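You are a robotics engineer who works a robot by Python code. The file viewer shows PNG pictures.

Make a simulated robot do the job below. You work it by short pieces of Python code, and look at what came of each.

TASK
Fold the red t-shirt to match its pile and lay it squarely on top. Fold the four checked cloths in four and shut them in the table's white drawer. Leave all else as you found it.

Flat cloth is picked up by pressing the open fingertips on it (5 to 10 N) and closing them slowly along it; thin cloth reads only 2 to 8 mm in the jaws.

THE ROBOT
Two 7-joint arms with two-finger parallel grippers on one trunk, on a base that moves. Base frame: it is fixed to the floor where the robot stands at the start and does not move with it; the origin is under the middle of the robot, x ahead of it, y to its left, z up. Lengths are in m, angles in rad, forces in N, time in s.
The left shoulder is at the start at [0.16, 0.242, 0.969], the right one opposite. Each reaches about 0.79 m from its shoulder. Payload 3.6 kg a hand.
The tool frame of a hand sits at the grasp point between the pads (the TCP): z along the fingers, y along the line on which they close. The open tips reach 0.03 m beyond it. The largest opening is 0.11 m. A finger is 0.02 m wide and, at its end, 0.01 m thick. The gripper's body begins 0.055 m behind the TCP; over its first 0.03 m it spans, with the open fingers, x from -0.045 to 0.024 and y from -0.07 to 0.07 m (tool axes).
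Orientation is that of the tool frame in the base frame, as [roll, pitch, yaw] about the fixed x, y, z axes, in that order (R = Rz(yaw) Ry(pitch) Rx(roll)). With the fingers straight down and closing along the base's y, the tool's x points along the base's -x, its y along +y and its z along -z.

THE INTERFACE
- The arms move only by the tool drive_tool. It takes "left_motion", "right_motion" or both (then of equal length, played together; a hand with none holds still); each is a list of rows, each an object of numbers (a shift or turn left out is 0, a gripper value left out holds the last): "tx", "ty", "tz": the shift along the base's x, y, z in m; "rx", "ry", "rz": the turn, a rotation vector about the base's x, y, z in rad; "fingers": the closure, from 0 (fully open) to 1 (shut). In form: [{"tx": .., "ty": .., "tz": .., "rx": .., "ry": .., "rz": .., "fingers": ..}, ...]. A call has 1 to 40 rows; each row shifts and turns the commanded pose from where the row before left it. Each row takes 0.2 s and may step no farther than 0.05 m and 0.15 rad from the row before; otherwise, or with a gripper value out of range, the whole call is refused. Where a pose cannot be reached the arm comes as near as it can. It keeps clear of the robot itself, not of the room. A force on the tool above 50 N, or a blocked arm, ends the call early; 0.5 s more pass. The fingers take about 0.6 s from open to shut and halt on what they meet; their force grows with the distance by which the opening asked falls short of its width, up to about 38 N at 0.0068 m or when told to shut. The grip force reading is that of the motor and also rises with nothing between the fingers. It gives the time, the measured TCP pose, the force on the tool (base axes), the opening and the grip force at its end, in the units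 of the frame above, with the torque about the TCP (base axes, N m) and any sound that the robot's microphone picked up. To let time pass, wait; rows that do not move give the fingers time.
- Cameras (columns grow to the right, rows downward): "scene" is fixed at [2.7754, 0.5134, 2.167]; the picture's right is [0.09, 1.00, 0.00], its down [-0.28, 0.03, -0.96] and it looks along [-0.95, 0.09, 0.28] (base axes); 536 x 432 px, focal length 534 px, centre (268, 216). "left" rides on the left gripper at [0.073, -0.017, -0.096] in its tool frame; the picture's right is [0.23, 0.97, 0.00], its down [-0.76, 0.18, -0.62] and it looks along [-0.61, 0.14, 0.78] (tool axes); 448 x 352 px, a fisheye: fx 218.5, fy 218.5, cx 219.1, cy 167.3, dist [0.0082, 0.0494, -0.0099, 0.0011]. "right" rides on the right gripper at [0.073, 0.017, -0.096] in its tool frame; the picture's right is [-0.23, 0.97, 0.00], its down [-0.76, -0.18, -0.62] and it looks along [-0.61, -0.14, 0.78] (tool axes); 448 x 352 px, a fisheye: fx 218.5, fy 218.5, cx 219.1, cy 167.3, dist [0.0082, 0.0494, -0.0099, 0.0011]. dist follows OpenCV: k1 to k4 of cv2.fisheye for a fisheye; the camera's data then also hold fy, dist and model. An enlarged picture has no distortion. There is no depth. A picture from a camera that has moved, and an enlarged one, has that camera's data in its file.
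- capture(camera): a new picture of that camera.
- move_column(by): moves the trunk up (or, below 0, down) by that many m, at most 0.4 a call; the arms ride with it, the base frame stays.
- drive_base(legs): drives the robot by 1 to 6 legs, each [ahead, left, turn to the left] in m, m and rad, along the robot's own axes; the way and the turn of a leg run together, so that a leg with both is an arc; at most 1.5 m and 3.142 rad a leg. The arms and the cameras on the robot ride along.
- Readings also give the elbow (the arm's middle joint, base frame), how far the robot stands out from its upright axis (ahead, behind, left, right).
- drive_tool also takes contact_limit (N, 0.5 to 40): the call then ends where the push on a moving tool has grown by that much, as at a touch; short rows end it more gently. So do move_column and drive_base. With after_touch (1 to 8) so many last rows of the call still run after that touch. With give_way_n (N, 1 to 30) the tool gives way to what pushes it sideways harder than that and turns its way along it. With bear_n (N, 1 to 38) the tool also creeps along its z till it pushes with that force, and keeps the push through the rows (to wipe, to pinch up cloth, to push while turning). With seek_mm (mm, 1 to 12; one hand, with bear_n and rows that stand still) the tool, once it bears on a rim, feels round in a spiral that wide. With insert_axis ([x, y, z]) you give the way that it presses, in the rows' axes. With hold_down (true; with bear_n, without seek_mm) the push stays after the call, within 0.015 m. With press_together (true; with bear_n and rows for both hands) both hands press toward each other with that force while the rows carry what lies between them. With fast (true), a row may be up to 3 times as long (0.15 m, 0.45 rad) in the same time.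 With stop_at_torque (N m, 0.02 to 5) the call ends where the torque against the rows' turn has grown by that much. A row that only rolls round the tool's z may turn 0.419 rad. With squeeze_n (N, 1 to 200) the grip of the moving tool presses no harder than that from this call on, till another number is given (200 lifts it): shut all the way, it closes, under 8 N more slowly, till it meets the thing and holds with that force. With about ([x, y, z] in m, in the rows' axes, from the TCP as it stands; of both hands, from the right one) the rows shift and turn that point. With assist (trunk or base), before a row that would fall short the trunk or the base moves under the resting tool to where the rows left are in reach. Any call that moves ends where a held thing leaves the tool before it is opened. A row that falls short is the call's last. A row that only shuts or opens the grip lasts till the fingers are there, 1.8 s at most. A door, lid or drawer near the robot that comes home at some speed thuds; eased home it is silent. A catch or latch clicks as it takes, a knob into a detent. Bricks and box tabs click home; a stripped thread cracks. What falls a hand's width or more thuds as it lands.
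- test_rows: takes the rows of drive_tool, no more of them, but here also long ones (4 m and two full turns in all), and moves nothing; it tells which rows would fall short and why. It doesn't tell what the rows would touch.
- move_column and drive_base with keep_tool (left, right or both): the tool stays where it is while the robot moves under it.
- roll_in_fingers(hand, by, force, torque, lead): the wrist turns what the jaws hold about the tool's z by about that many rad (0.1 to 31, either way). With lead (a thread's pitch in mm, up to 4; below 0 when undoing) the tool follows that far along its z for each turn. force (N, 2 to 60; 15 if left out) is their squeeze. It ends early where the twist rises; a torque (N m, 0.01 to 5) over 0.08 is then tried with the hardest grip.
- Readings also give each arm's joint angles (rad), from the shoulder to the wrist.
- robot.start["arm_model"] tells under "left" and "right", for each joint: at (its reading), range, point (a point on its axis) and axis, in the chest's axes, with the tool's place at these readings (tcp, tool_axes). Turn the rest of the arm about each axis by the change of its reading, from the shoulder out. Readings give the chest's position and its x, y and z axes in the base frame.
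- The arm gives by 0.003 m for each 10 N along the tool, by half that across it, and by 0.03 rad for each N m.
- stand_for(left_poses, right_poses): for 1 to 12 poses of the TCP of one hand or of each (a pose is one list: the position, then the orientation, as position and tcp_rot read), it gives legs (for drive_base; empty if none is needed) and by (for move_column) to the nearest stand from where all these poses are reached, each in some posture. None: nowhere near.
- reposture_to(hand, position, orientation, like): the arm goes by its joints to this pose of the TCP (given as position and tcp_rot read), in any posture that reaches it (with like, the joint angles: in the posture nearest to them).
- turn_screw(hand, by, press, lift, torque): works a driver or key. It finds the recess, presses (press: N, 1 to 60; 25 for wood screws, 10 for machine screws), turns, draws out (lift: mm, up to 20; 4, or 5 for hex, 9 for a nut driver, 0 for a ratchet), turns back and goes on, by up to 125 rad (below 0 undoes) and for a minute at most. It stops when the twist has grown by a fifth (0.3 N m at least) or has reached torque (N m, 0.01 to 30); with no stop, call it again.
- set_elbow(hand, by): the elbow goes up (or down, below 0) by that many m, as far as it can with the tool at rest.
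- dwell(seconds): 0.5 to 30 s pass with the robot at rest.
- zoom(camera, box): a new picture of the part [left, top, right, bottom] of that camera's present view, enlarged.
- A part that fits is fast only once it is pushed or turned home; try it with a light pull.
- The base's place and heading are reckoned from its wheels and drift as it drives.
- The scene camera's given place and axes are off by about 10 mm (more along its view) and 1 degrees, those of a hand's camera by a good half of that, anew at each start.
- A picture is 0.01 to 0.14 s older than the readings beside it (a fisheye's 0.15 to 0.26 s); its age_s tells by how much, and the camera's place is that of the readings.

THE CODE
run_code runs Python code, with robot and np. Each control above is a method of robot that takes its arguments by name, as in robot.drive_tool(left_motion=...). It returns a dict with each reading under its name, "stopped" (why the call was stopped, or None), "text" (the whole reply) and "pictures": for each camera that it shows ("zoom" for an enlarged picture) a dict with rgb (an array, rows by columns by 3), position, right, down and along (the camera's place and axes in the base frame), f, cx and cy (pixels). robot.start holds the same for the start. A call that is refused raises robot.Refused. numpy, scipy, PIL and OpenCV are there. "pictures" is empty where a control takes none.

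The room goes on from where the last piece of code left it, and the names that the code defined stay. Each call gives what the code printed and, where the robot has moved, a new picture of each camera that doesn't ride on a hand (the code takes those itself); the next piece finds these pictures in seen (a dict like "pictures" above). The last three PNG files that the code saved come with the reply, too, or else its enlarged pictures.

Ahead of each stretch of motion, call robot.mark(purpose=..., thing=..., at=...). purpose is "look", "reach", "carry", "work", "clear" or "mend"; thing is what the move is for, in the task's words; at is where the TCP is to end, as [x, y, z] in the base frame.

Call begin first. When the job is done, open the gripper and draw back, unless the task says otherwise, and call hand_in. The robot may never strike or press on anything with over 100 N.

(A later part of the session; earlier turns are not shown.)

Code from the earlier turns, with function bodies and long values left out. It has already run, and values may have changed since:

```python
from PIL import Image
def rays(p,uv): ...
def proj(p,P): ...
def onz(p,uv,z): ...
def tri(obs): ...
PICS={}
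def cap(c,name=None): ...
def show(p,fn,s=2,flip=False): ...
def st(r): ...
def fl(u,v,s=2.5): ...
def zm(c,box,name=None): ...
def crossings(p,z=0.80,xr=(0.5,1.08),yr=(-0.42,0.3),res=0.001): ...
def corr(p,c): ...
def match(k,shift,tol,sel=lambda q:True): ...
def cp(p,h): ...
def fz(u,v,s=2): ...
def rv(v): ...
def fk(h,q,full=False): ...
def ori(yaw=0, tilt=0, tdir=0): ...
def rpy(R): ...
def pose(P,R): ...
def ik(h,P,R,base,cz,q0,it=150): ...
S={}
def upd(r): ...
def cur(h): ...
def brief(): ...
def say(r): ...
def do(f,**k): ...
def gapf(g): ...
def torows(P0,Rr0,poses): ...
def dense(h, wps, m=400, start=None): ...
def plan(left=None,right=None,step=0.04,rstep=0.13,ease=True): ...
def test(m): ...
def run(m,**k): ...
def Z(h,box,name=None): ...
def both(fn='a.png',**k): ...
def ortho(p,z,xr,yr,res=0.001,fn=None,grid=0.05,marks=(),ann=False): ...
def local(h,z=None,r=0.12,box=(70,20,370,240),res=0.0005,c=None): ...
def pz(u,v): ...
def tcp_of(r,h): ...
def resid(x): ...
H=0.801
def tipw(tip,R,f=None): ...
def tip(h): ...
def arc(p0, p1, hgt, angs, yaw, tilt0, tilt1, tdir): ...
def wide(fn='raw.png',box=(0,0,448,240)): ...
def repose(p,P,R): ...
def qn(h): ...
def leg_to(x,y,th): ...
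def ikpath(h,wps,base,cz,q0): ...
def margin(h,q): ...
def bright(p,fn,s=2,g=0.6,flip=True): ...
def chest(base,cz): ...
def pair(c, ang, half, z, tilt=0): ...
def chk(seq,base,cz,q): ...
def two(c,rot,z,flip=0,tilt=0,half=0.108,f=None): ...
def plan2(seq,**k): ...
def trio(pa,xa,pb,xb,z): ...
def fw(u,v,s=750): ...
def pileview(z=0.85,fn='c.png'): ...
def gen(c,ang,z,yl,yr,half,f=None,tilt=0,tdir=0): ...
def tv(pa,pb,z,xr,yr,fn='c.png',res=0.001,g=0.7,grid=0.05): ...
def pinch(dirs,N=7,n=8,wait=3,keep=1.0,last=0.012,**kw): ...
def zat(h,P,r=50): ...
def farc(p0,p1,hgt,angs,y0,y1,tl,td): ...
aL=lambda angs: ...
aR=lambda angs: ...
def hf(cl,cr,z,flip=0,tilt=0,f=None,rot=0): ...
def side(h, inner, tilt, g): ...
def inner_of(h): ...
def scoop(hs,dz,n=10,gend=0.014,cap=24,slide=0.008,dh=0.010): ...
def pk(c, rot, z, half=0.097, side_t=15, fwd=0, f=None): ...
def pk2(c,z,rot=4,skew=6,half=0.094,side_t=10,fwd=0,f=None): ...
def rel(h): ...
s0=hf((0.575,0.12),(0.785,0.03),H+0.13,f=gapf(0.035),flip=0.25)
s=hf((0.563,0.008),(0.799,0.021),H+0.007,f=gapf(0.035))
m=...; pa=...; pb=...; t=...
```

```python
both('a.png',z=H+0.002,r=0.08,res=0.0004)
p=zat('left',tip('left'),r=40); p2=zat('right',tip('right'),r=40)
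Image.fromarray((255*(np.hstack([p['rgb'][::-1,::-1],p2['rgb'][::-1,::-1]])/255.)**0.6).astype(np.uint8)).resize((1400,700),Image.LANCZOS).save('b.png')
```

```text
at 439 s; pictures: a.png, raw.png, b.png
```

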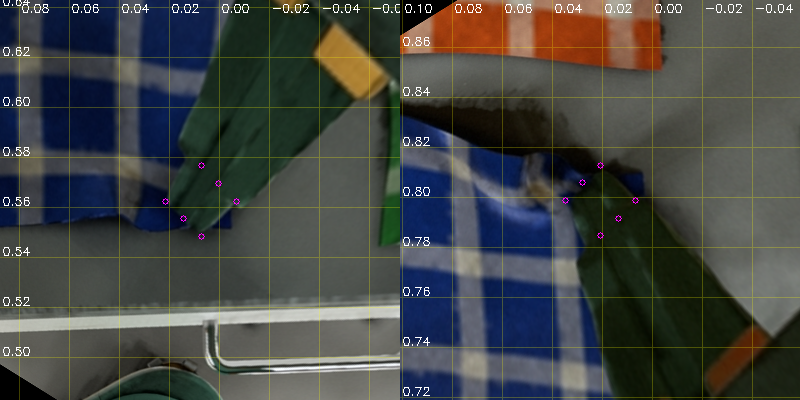

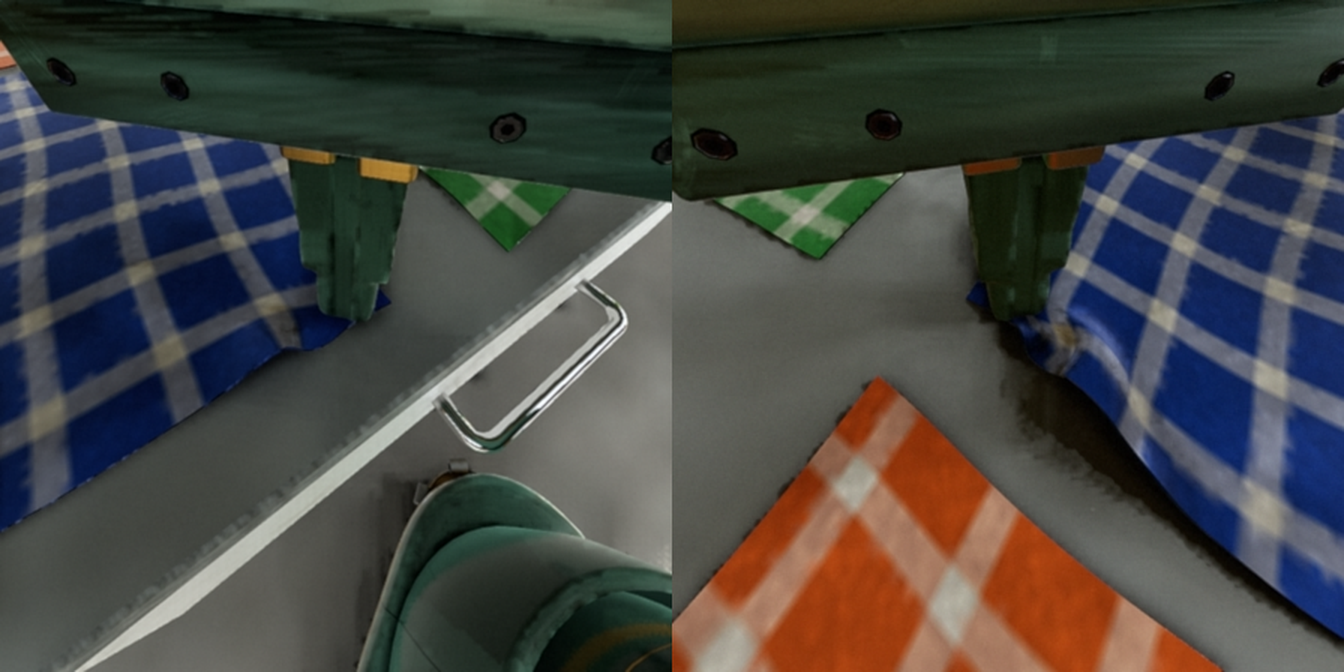

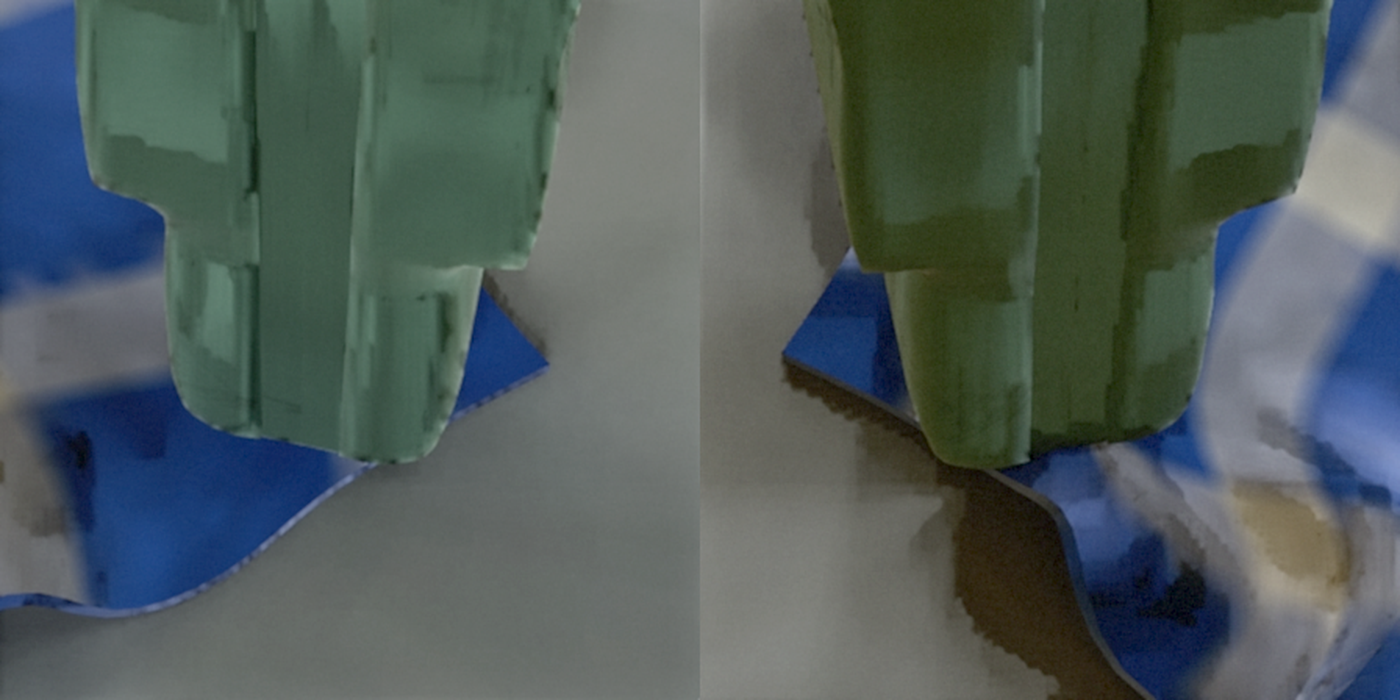

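```python
robot.mark(purpose='mend',thing='blue checked cloth: pinch its corners again',at=[0.79,0.03,0.836])
s0=hf((0.563,0.008),(0.799,0.021),H+0.012,f=gapf(0.01))
s=hf((0.574,0.019),(0.788,0.028),H+0.018,f=gapf(0.055))
run(plan2([s0,s],step=0.02)); brief()
both('a.png',z=H+0.002,r=0.08,res=0.0004)
```

```text
left joints allow a turn about the tool's z of: [4.538, -2.443] | right joints allow a turn about the tool's z of: [3.142, -3.316]
left [0.5737 0.02   0.8464] z [ 0.  0. -1.] yaw -45.0 F [0.2, 0.0, 0.3] gap 0.055 grip 0.0 q [ 1.37 -0.14 -1.4   1.77  2.06 -2.39  1.4 ] el [0.47 0.28 0.96]
right [0.788  0.0277 0.846 ] z [ 0. -0. -1.] yaw -134.9 F [0.6, -0.2, -0.5] gap 0.055 grip 0.1 q [ 1.89  0.72 -1.85  1.73 -2.02  1.6   0.26] el [ 0.74 -0.25  1.1 ]
t 440.6 base [0.222, -0.0622, 0.516] chest [0.2965, -0.0154, 1.0947] stopped None
at 441 s; pictures: scene, a.png, raw.png
```

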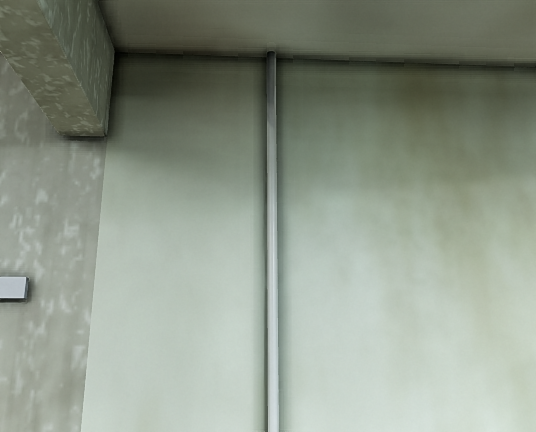

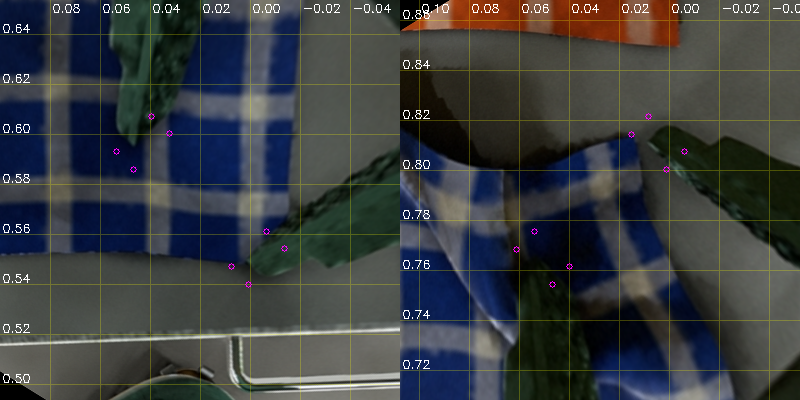

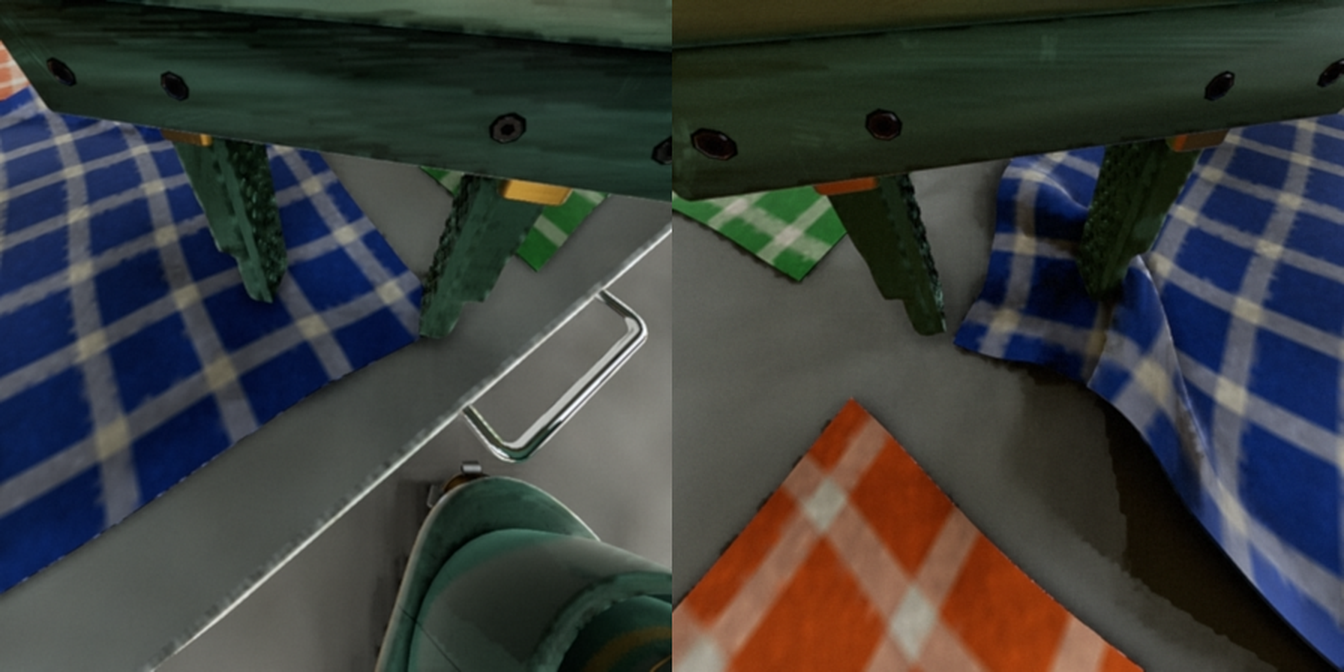

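```python
s=hf((0.577,0.017),(0.783,0.044),H+0.006,f=gapf(0.055))
run(plan2([s],step=0.02))
pinch({'left':None,'right':None},N=7,n=10,wait=2)
brief()
both('a.png',z=H+0.002,r=0.08,res=0.0004)
```

```text
left joints allow a turn about the tool's z of: [4.538, -1.92] | right joints allow a turn about the tool's z of: [3.142, -3.316]
left joints allow a turn about the tool's z of: [4.538, -1.92] | right joints allow a turn about the tool's z of: [3.142, -3.316]
left [0.5768 0.0162 0.8338] z [ 0. -0. -1.] yaw -44.9 F [-0.1, 1.1, 9.8] gap 0.0024 grip 38.3 q [ 1.33 -0.15 -1.4   1.74  2.01 -2.37  1.36] el [0.46 0.27 0.95]
right [0.7819 0.0443 0.836 ] z [ 0.  0. -1.] yaw -135.2 F [-0.3, 0.5, 6.0] gap 0.0024 grip 38.3 q [ 1.86  0.67 -1.84  1.7  -2.03  1.58  0.29] el [ 0.74 -0.23  1.1 ]
t 444.6 base [0.222, -0.0622, 0.516] chest [0.2953, -0.0156, 1.0949] stopped None
at 445 s; pictures: scene, a.png, raw.png
```

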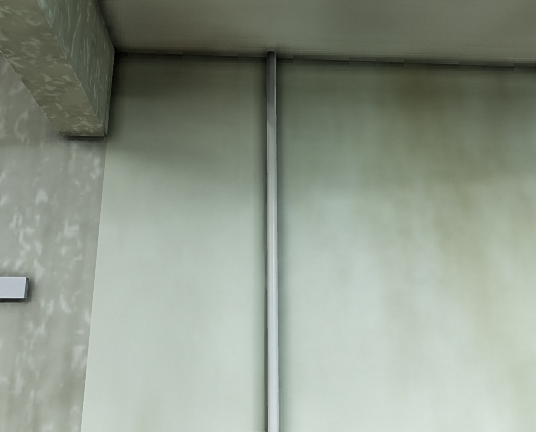

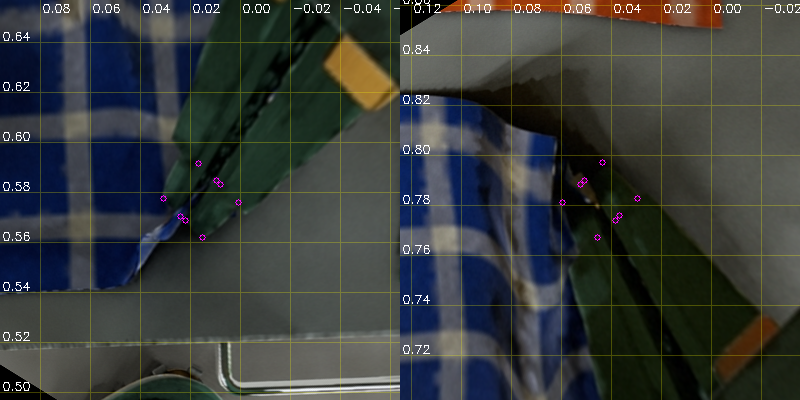

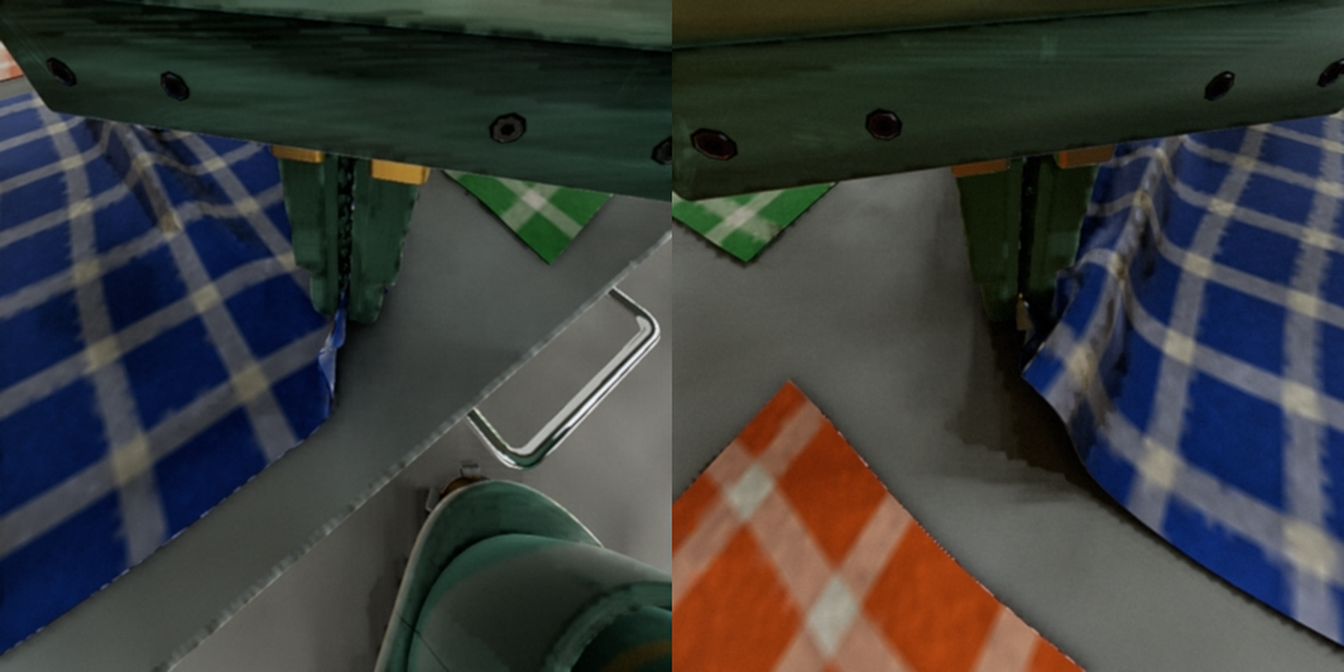

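```python
robot.mark(purpose='work',thing='blue checked cloth: fold it in half',at=[0.79,0.235,0.845])
seq=[hf((0.576,0.021),(0.784,0.042),H+0.035,0.1),hf((0.574,0.055),(0.784,0.063),H+0.072,0.4,5)]
m=plan2(seq,step=0.03); t=test(m)
if 'every row' in t['text']:
    run(m)
    bx,by,bt=S['robot x, y, heading']
    do('drive_base',legs=[leg_to(bx+0.005,by+0.125,bt)])
    brief()
    pa,pb=wide()
    tv(pa,pb,H+0.002,(0.48,0.9),(0.0,0.36),'c.png',res=0.0006)
```

```text
6 rows: every row is in reach
left joints allow a turn about the tool's z of: [5.236, -2.269] | right joints allow a turn about the tool's z of: [2.618, -3.665]
left [0.5793 0.18   0.9005] z [ 0.06 -0.06 -1.  ] yaw -9.5 F [1.3, 0.2, 0.5] gap 0.0024 grip 38.2 q [ 1.58  0.01 -1.37  1.92  2.14 -2.2   1.95] el [0.48 0.46 1.02]
right [0.7943 0.1877 0.8996] z [-0.07 -0.06 -1.  ] yaw -170.8 F [-0.3, -0.4, -0.6] gap 0.0024 grip 38.1 q [ 1.95  0.58 -1.77  1.55 -1.97  1.83  0.73] el [ 0.75 -0.08  1.12]
t 448.0 base [0.2227, 0.0677, 0.516] chest [0.3035, 0.1083, 1.0944] stopped None
at 448 s; pictures: scene, raw.png, c.png
```

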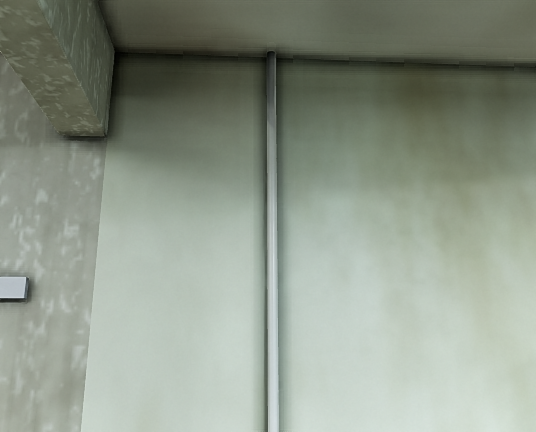

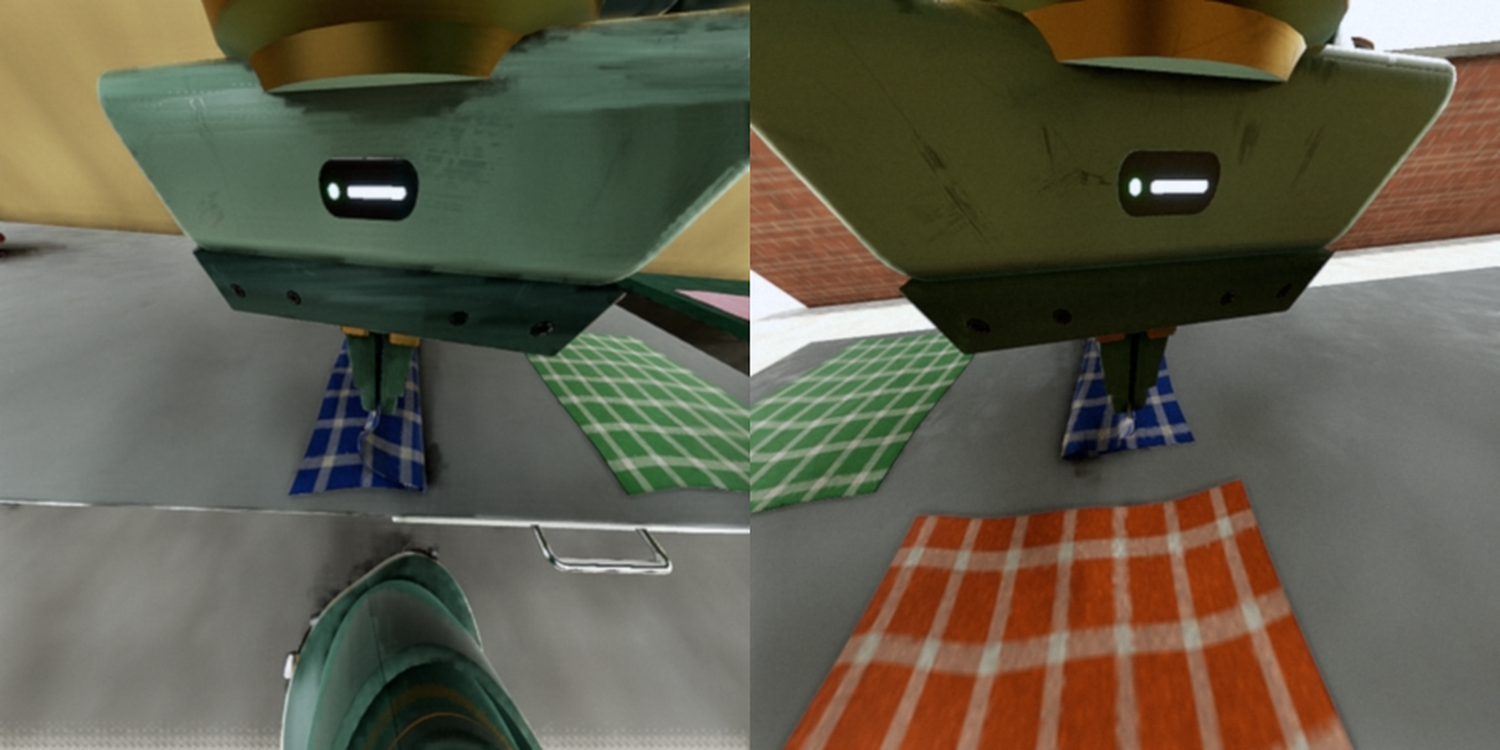

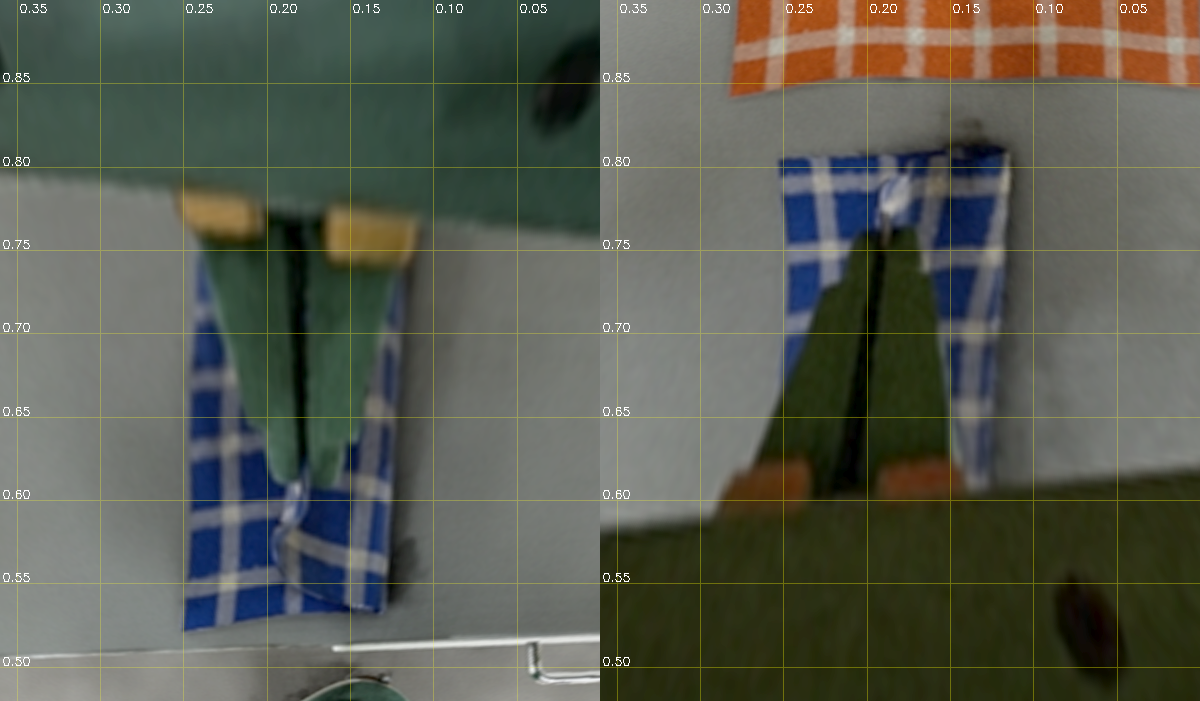

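```python
seq=[hf((0.57,0.188),(0.782,0.192),H+0.05,0.7,20),hf((0.565,0.207),(0.774,0.21),H+0.014,1,35)]
m=plan2(seq,step=0.025); t=test(m)
if 'every row' in t['text']:
    run(m); brief()
    both('a.png',z=H+0.004,r=0.11,res=0.0004,box=(0,0,448,240))
```

```text
10 rows: every row is in reach
left joints allow a turn about the tool's z of: [6.283, -0.698] | right joints allow a turn about the tool's z of: [2.094, -4.014]
left [0.5535 0.2204 0.8394] z [ 0.41 -0.4  -0.82] yaw 44.8 F [3.5, 0.7, 0.7] gap 0.0024 grip 37.9 q [ 1.01  0.42 -1.19  2.33  1.34 -1.73  2.39] el [0.33 0.52 0.88]
right [0.7852 0.2223 0.8396] z [-0.4  -0.41 -0.82] yaw 134.9 F [-1.3, -0.2, 0.2] gap 0.0024 grip 38.4 q [ 1.8   0.07 -2.03  0.7  -1.91  2.35  1.  ] el [0.71 0.07 1.07]
t 450.5 base [0.2227, 0.0675, 0.516] chest [0.3033, 0.1086, 1.0945] stopped None
at 450 s; pictures: scene, a.png, raw.png
```

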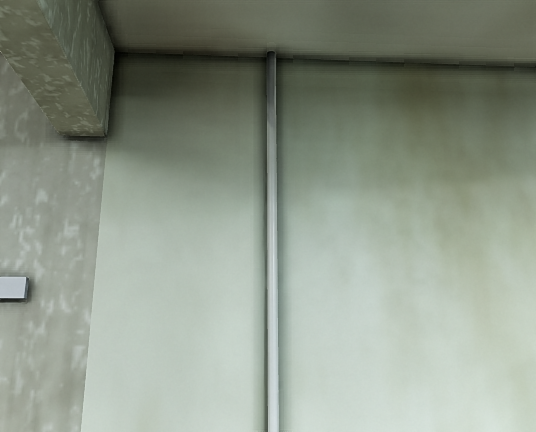

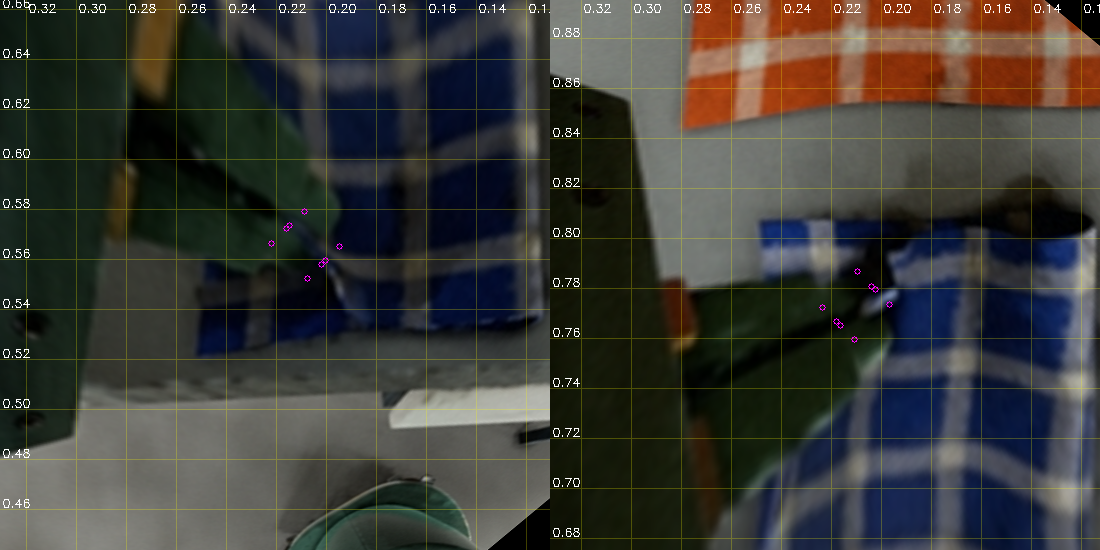

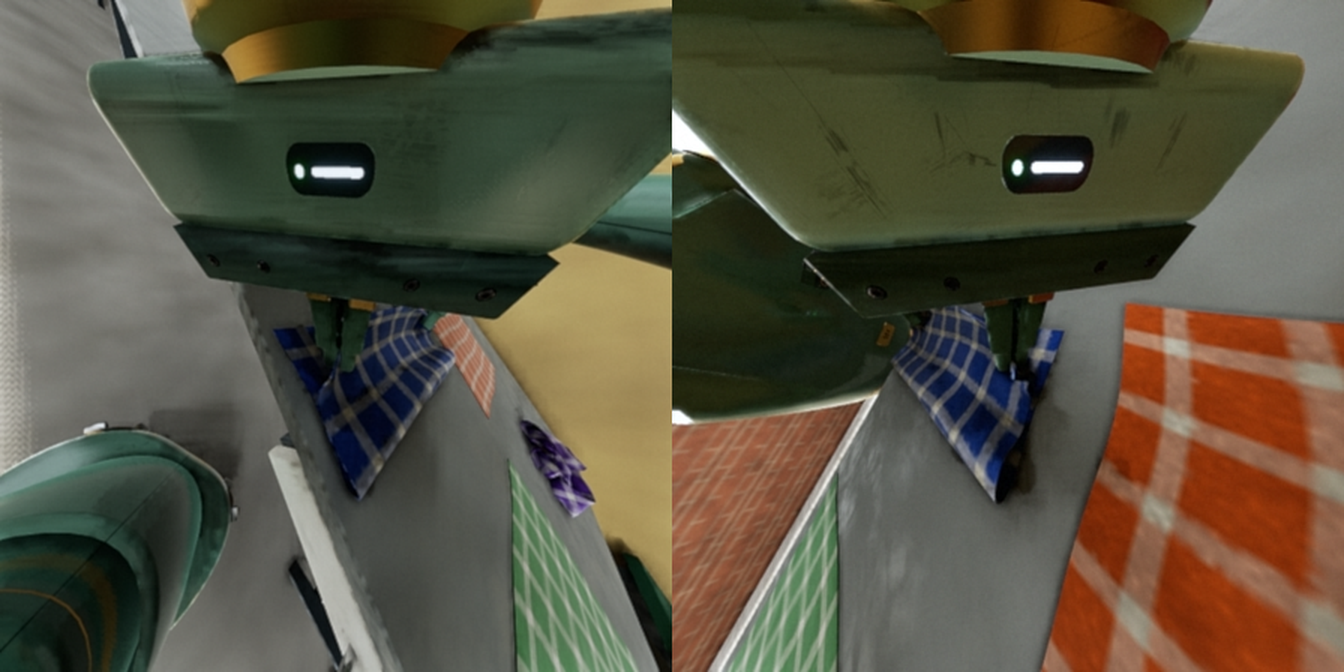

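```python
def release_hf(flipto=1,zup=0.11,sy=1):
    Lt=tip('left'); Rt=tip('right'); g=gapf(0.025)
    F=lambda a,b,z,tl,f: hfm(Lt[:2]+[-a,sy*b],Rt[:2]+[a,sy*b],z,1,tl,f,sy)
    return [F(0.001,0.001,H+0.016,35,g),F(0.012,0.014,H+0.016,32,g),F(0.026,0.032,H+0.024,25,g),F(0.015,0.02,H+zup,8,gapf(0.055))]
def hfm(cl,cr,z,flip=0,tilt=0,f=None,sy=1):
    # sy=1: fold toward +y; sy=-1: toward -y
    if sy==1: return hf(cl,cr,z,flip,tilt,f)
    return (tipw([*cl,z],ori(45-90*flip,tilt,45),f),tipw([*cr,z],ori(-225+90*flip,tilt,135),f))
robot.mark(purpose='clear',thing='blue checked cloth',at=[0.79,0.23,0.94])
m=plan2(release_hf(),step=0.025); t=test(m)
if 'every row' in t['text']:
    run(m); brief()
    pa,pb=wide()
    tv(pa,pb,H+0.006,(0.48,0.9),(0.0,0.36),'c.png',res=0.0006)
```

```text
8 rows: every row is in reach
left joints allow a turn about the tool's z of: [6.283, -1.396] | right joints allow a turn about the tool's z of: [1.745, -4.538]
left [0.5468 0.2304 0.9402] z [ 0.09 -0.1  -0.99] yaw 45.5 F [0.4, 0.4, 0.4] gap 0.0554 grip 0.0 q [ 1.72  0.24 -1.35  2.14  2.22 -2.06  2.86] el [0.45 0.52 1.06]
right [0.7917 0.2331 0.9404] z [-0.1  -0.1  -0.99] yaw 135.2 F [0.3, 0.0, -0.5] gap 0.0552 grip 0.0 q [ 2.    0.4  -1.74  1.34 -1.96  2.    1.56] el [ 0.74 -0.03  1.14]
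t 452.6 base [0.2227, 0.0675, 0.516] chest [0.3038, 0.1088, 1.0939] stopped None
at 453 s; pictures: scene, raw.png, c.png
```

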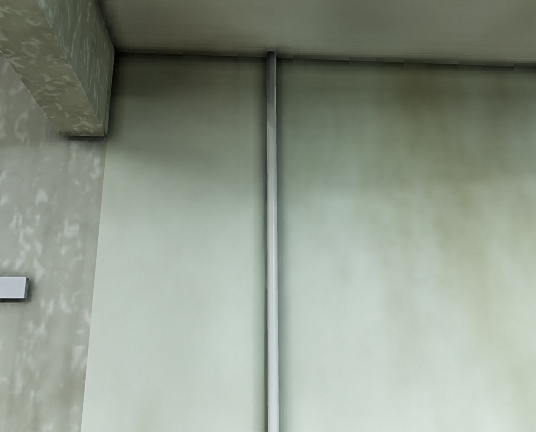

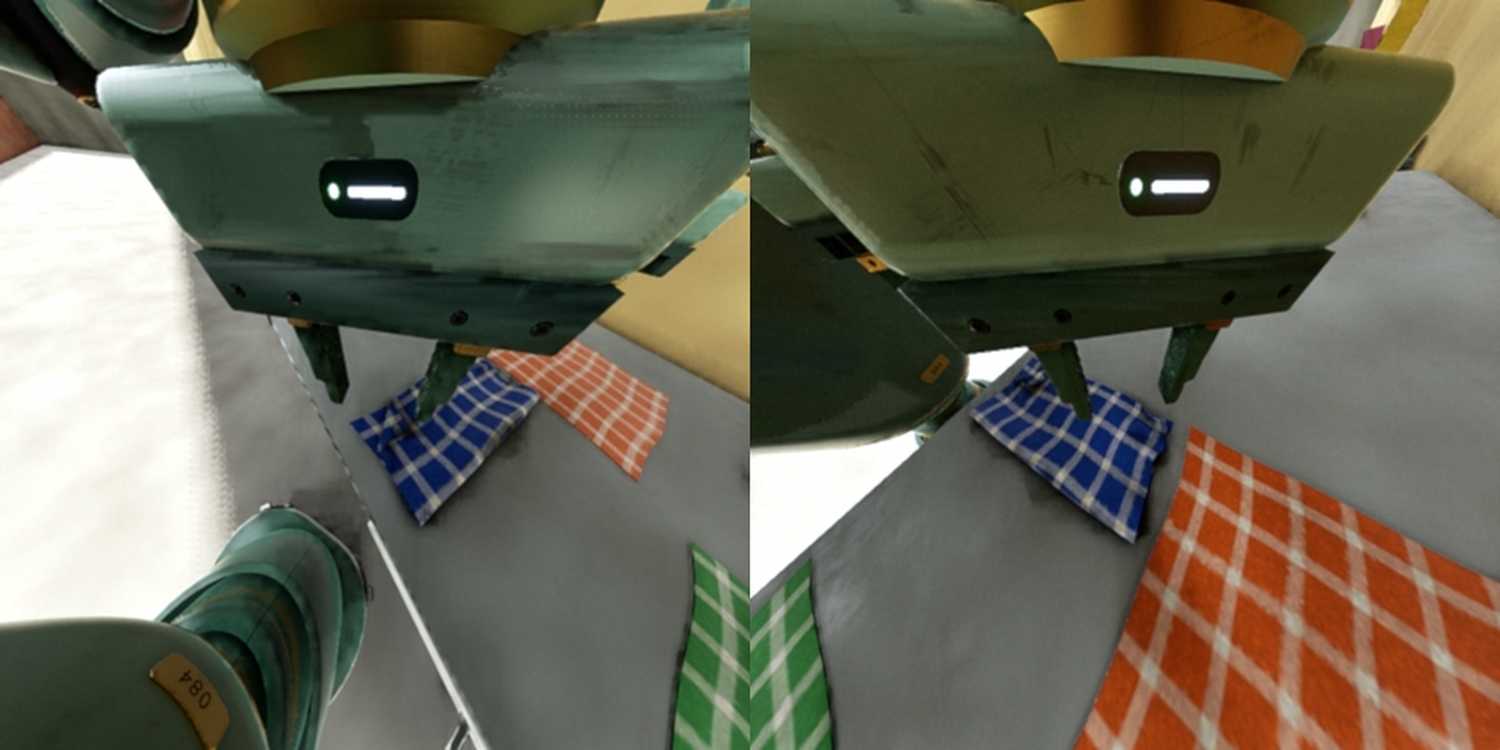

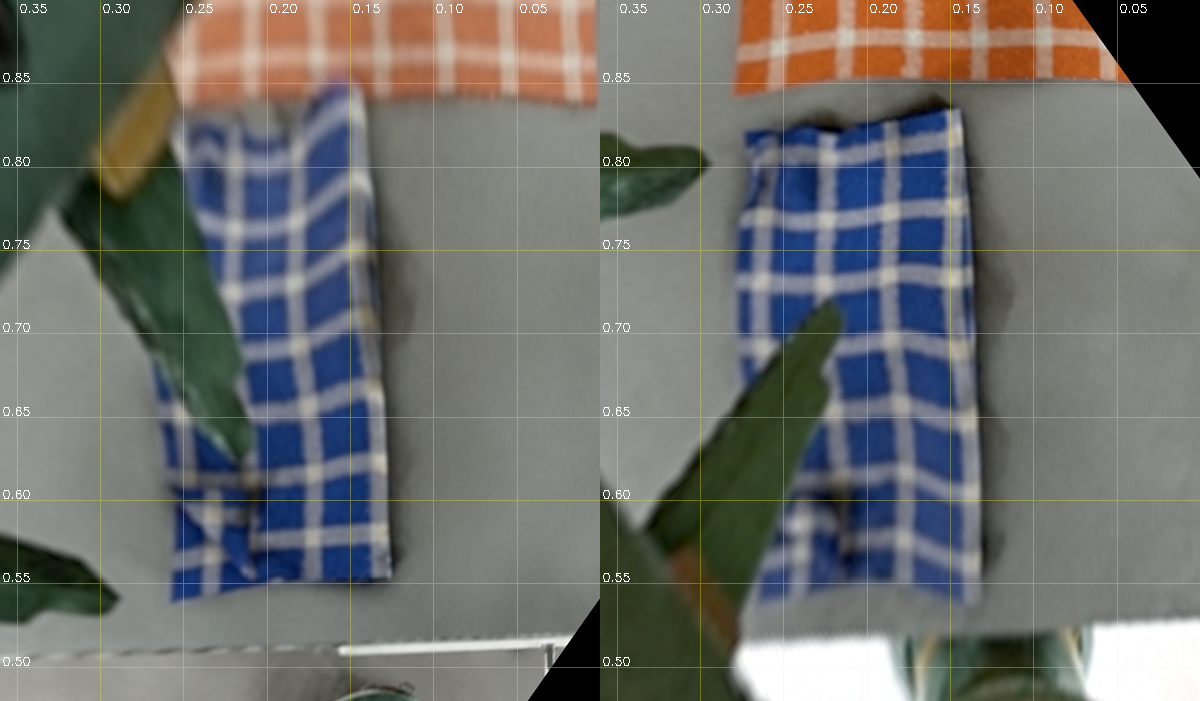

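```python
p=zat('left',[0.58,0.23,H+0.005],r=36); p2=zat('right',[0.805,0.255,H+0.005],r=30)
Image.fromarray((255*(np.hstack([p['rgb'][::-1,::-1],p2['rgb'][::-1,::-1]])/255.)**0.6).astype(np.uint8)).resize((1400,700),Image.LANCZOS).save('b.png')
a=ortho(p,H+0.005,(0.52,0.65),(0.17,0.29),0.0002,None,0.02,ann=True); Image.fromarray((255*(a/255.)**0.6).astype(np.uint8)).save('a.png')
```

```text
at 453 s; pictures: b.png, a.png
```

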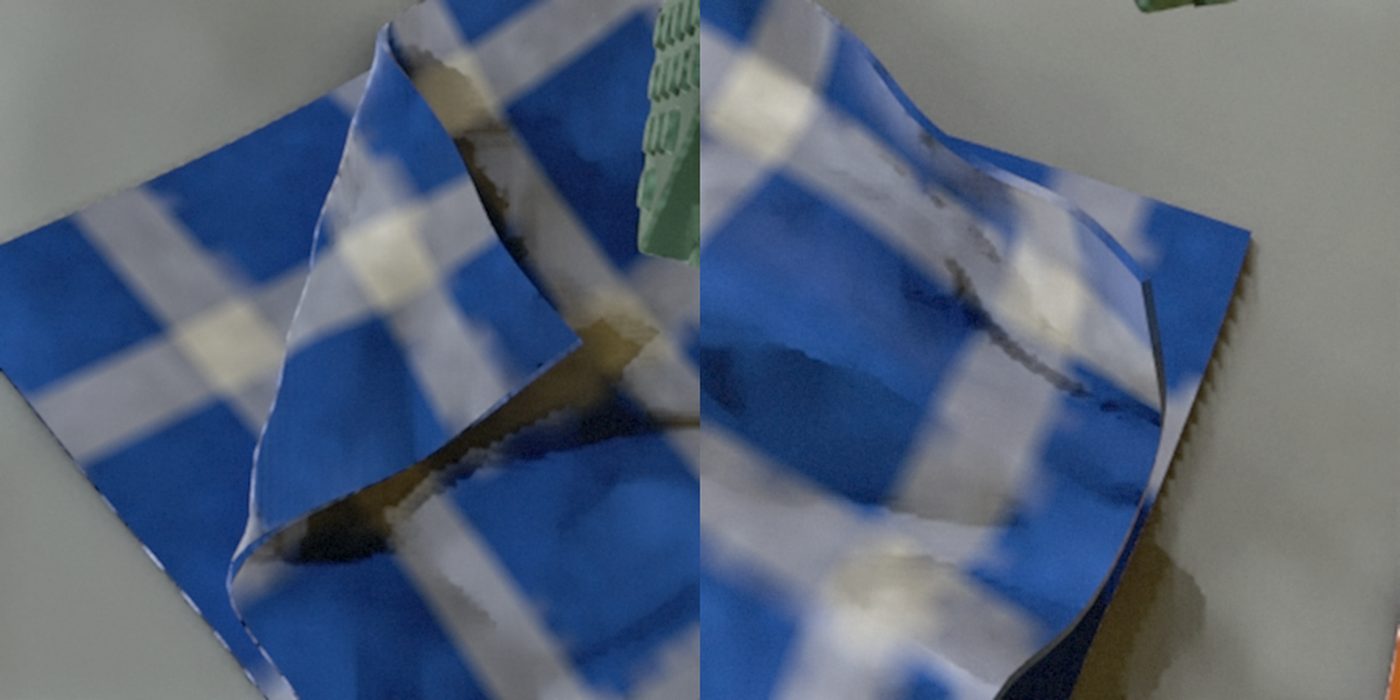

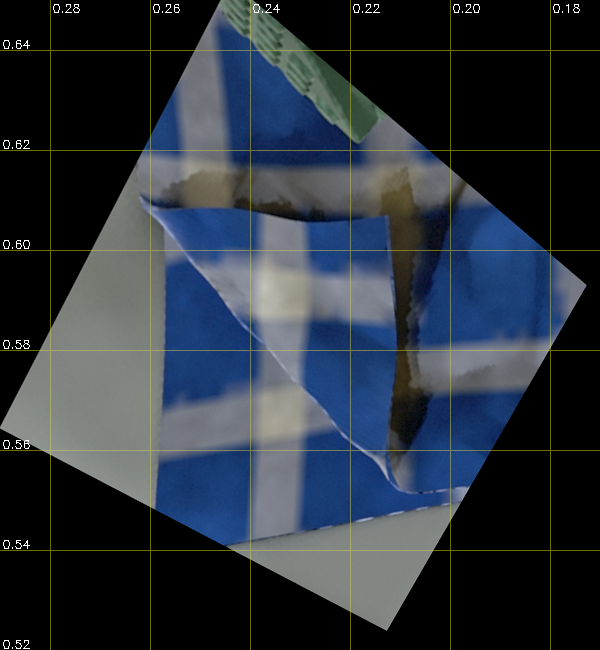

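```python
robot.mark(purpose='mend',thing='blue checked cloth: turn its corner out',at=[0.545,0.275,0.84])
Rl=ori(45); Rr=ori(150)
m=plan(left=[tipw([0.615,0.2,H+0.045],Rl,gapf(0.004)),tipw([0.627,0.192,H+0.0075],Rl,gapf(0.004))],right=[tipw([0.795,0.215,H+0.05],Rr,gapf(0.05)),tipw([0.79,0.205,H+0.0065],Rr,gapf(0.05))],step=0.03)
t=test(m)
if 'every row' in t['text']:
    run(m); brief()
    m=plan(left=[tipw([0.585,0.235,H+0.0065],Rl),tipw([0.55,0.27,H+0.008],Rl),tipw([0.545,0.27,H+0.04],Rl),tipw([0.56,0.22,H+0.11],ori(30),gapf(0.055))],
           right=[(None,None,None),(None,None,None),tipw([0.79,0.205,H+0.03],Rr),tipw([0.80,0.20,H+0.11],ori(165),gapf(0.055))],step=0.022)
    t=test(m)
    if 'every row' in t['text']:
        run(m); brief()
        pa,pb=wide()
        tv(pa,pb,H+0.006,(0.48,0.9),(0.0,0.36),'c.png',res=0.0006)
```

```text
6 rows: every row is in reach
left joints allow a turn about the tool's z of: [5.934, -0.524] | right joints allow a turn about the tool's z of: [1.745, -4.538]
left [0.627  0.1922 0.8383] z [ 0.  0. -1.] yaw 44.5 F [0.5, 0.3, 0.5] gap 0.0045 grip 0.0 q [ 1.57 -0.03 -1.52  1.65  2.   -2.02  2.6 ] el [0.48 0.44 1.01]
right [0.7901 0.2049 0.838 ] z [ 0. -0. -1.] yaw 150.0 F [0.6, 0.1, 0.5] gap 0.0493 grip 0.3 q [ 1.8   0.56 -1.74  1.58 -2.09  1.67  1.56] el [ 0.75 -0.08  1.08]
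t 454.2 base [0.2227, 0.0675, 0.516] chest [0.3038, 0.1084, 1.0934] stopped None
12 rows: every row is in reach
left joints allow a turn about the tool's z of: [6.109, -1.396] | right joints allow a turn about the tool's z of: [2.269, -4.189]
left [0.5601 0.2197 0.9413] z [-0. -0. -1.] yaw 30.3 F [0.3, 0.3, 0.2] gap 0.0549 grip 0.0 q [ 1.82  0.13 -1.44  1.98  2.34 -2.08  2.58] el [0.47 0.49 1.1 ]
right [0.7998 0.2001 0.9413] z [ 0.    0.01 -1.  ] yaw 164.9 F [0.7, -0.2, -0.2] gap 0.0552 grip 0.1 q [ 2.02  0.58 -1.74  1.57 -1.97  1.83  1.18] el [ 0.75 -0.09  1.14]
t 457.3 base [0.2227, 0.0675, 0.516] chest [0.3034, 0.1081, 1.0944] stopped None
at 457 s; pictures: scene, raw.png, c.png
```

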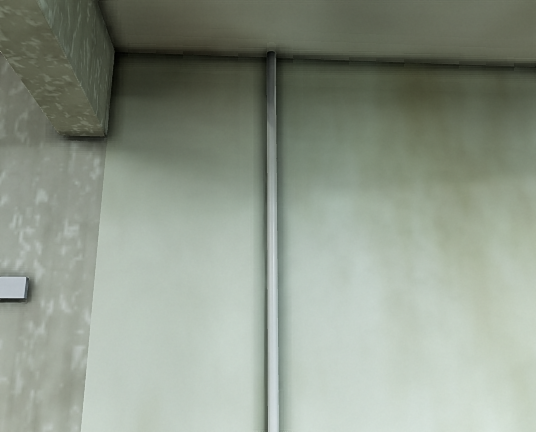

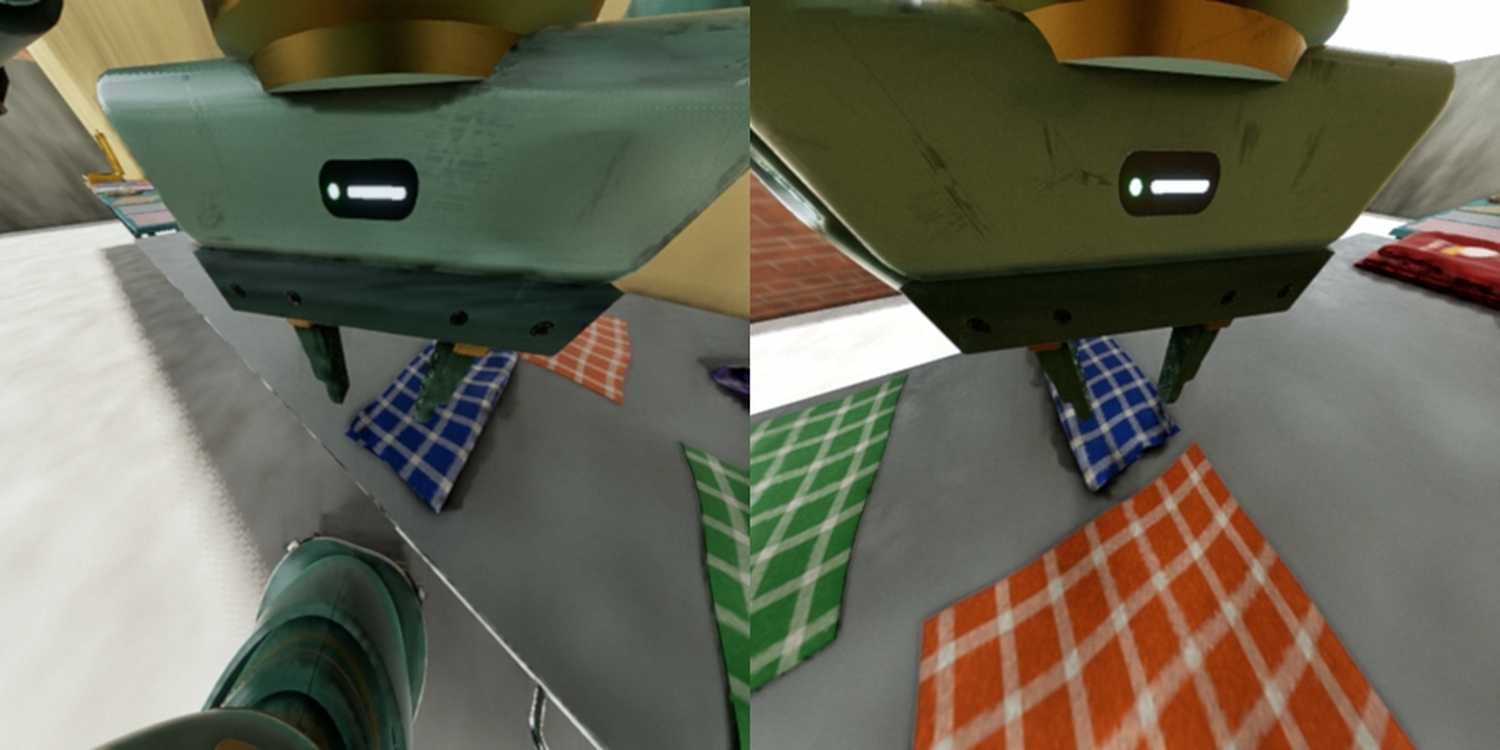

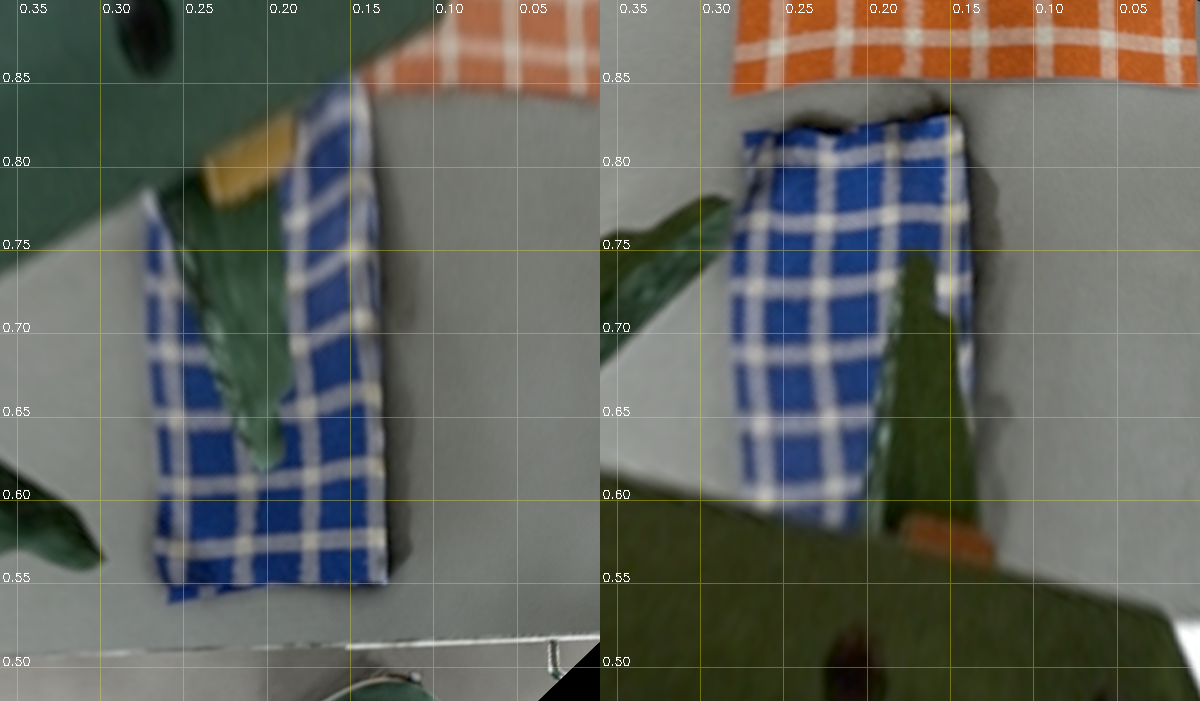

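```python
def mid(y,z,xl,xr,tilt=0,f=None,sy=1,dy=0.0):
    # hands one behind the other, closing along y; the fingers point back toward the trailing cloth
    return (tipw([xl,y+dy,z],ori(0,tilt,-90*sy),f),tipw([xr,y-dy,z],ori(180,tilt,-90*sy),f))
q={h:np.array(S[h+'_joint angles']) for h in('left','right')}
y0=-0.196
for b in [(0.22,-0.2,0.5),(0.24,-0.21,0.45),(0.24,-0.2,0.52)]:
    print(b); chk([mid(y0,0.9,0.568,0.808),mid(y0,0.805,0.568,0.808),mid(y0,0.93,0.568,0.808),mid(y0+0.08,0.875,0.568,0.808,20),mid(y0+0.15,0.815,0.568,0.808,40),mid(y0+0.18,0.83,0.568,0.808,35)],b,1.094,q)
```

```text
(0.22, -0.2, 0.5)
   left [(0.0, 0.06), (0.0, 0.08), (0.0, 0.05), (0.0, 0.46), (0.0, 0.56), (0.0, 0.54)] [ 1.01  0.37 -0.87  1.97  2.09 -2.05  1.49]
   right [(0.0, 0.68), (0.0, 0.7), (0.0, 0.7), (0.0, 0.58), (0.0, 0.15), (0.004, 0.07)] [ 1.76 -0.33 -2.39  0.19 -2.04  2.38  0.05]
(0.24, -0.21, 0.45)
   left [(0.0, 0.15), (0.0, 0.18), (0.0, 0.15), (0.0, 0.41), (0.0, 0.43), (0.0, 0.41)] [ 0.96  0.51 -0.84  2.1   2.1  -2.    1.5 ]
   right [(0.0, 0.67), (0.0, 0.69), (0.0, 0.69), (0.0, 0.6), (0.005, 0.02), (0.012, 0.02)] [ 1.72 -0.38 -1.9   0.21 -2.6   2.48  0.03]
(0.24, -0.2, 0.52)
   left [(0.0, 0.05), (0.0, 0.07), (0.0, 0.04), (0.0, 0.47), (0.0, 0.5), (0.0, 0.48)] [ 0.99  0.39 -0.89  2.03  2.09 -2.04  1.51]
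   right [(0.0, 0.58), (0.0, 0.6), (0.0, 0.6), (0.0, 0.6), (0.0, 0.27), (0.0, 0.22)] [ 1.87 -0.18 -2.25  0.6  -2.    2.28  0.36]
at 457 s; pictures: none, as the robot has not moved
```

```python
robot.mark(purpose='reach',thing='green checked cloth, middles of two edges',at=[0.808,-0.196,0.836])
do('drive_base',legs=[leg_to(0.235,-0.21,0.5)])
m=plan2([mid(-0.196,H+0.06,0.568,0.808,0,gapf(0.055))]); t=test(m)
if 'every row' in t['text']:
    run(m); brief()
    pa,pb=wide()
    tv(pa,pb,H+0.002,(0.48,0.9),(-0.4,0.02),'c.png',res=0.0006,grid=0.02)
```

```text
5 rows: every row is in reach
left joints allow a turn about the tool's z of: [5.585, -1.222] | right joints allow a turn about the tool's z of: [2.618, -4.014]
left [ 0.5673 -0.1952  0.8906] z [ 0.  0. -1.] yaw -0.1 F [0.2, 0.2, -0.1] gap 0.0549 grip 0.0 q [ 1.63 -0.3  -1.49  1.75  2.17 -2.16  2.27] el [0.52 0.09 1.04]
right [ 0.8077 -0.1947  0.8914] z [ 0.  0. -1.] yaw -179.9 F [0.7, 0.2, -0.3] gap 0.0552 grip 0.0 q [ 2.    0.93 -1.83  1.9  -2.04  1.72  0.93] el [ 0.74 -0.48  1.12]
t 461.3 base [0.2392, -0.2124, 0.5] chest [0.3171, -0.1675, 1.0938] stopped None
at 461 s; pictures: scene, raw.png, c.png
```

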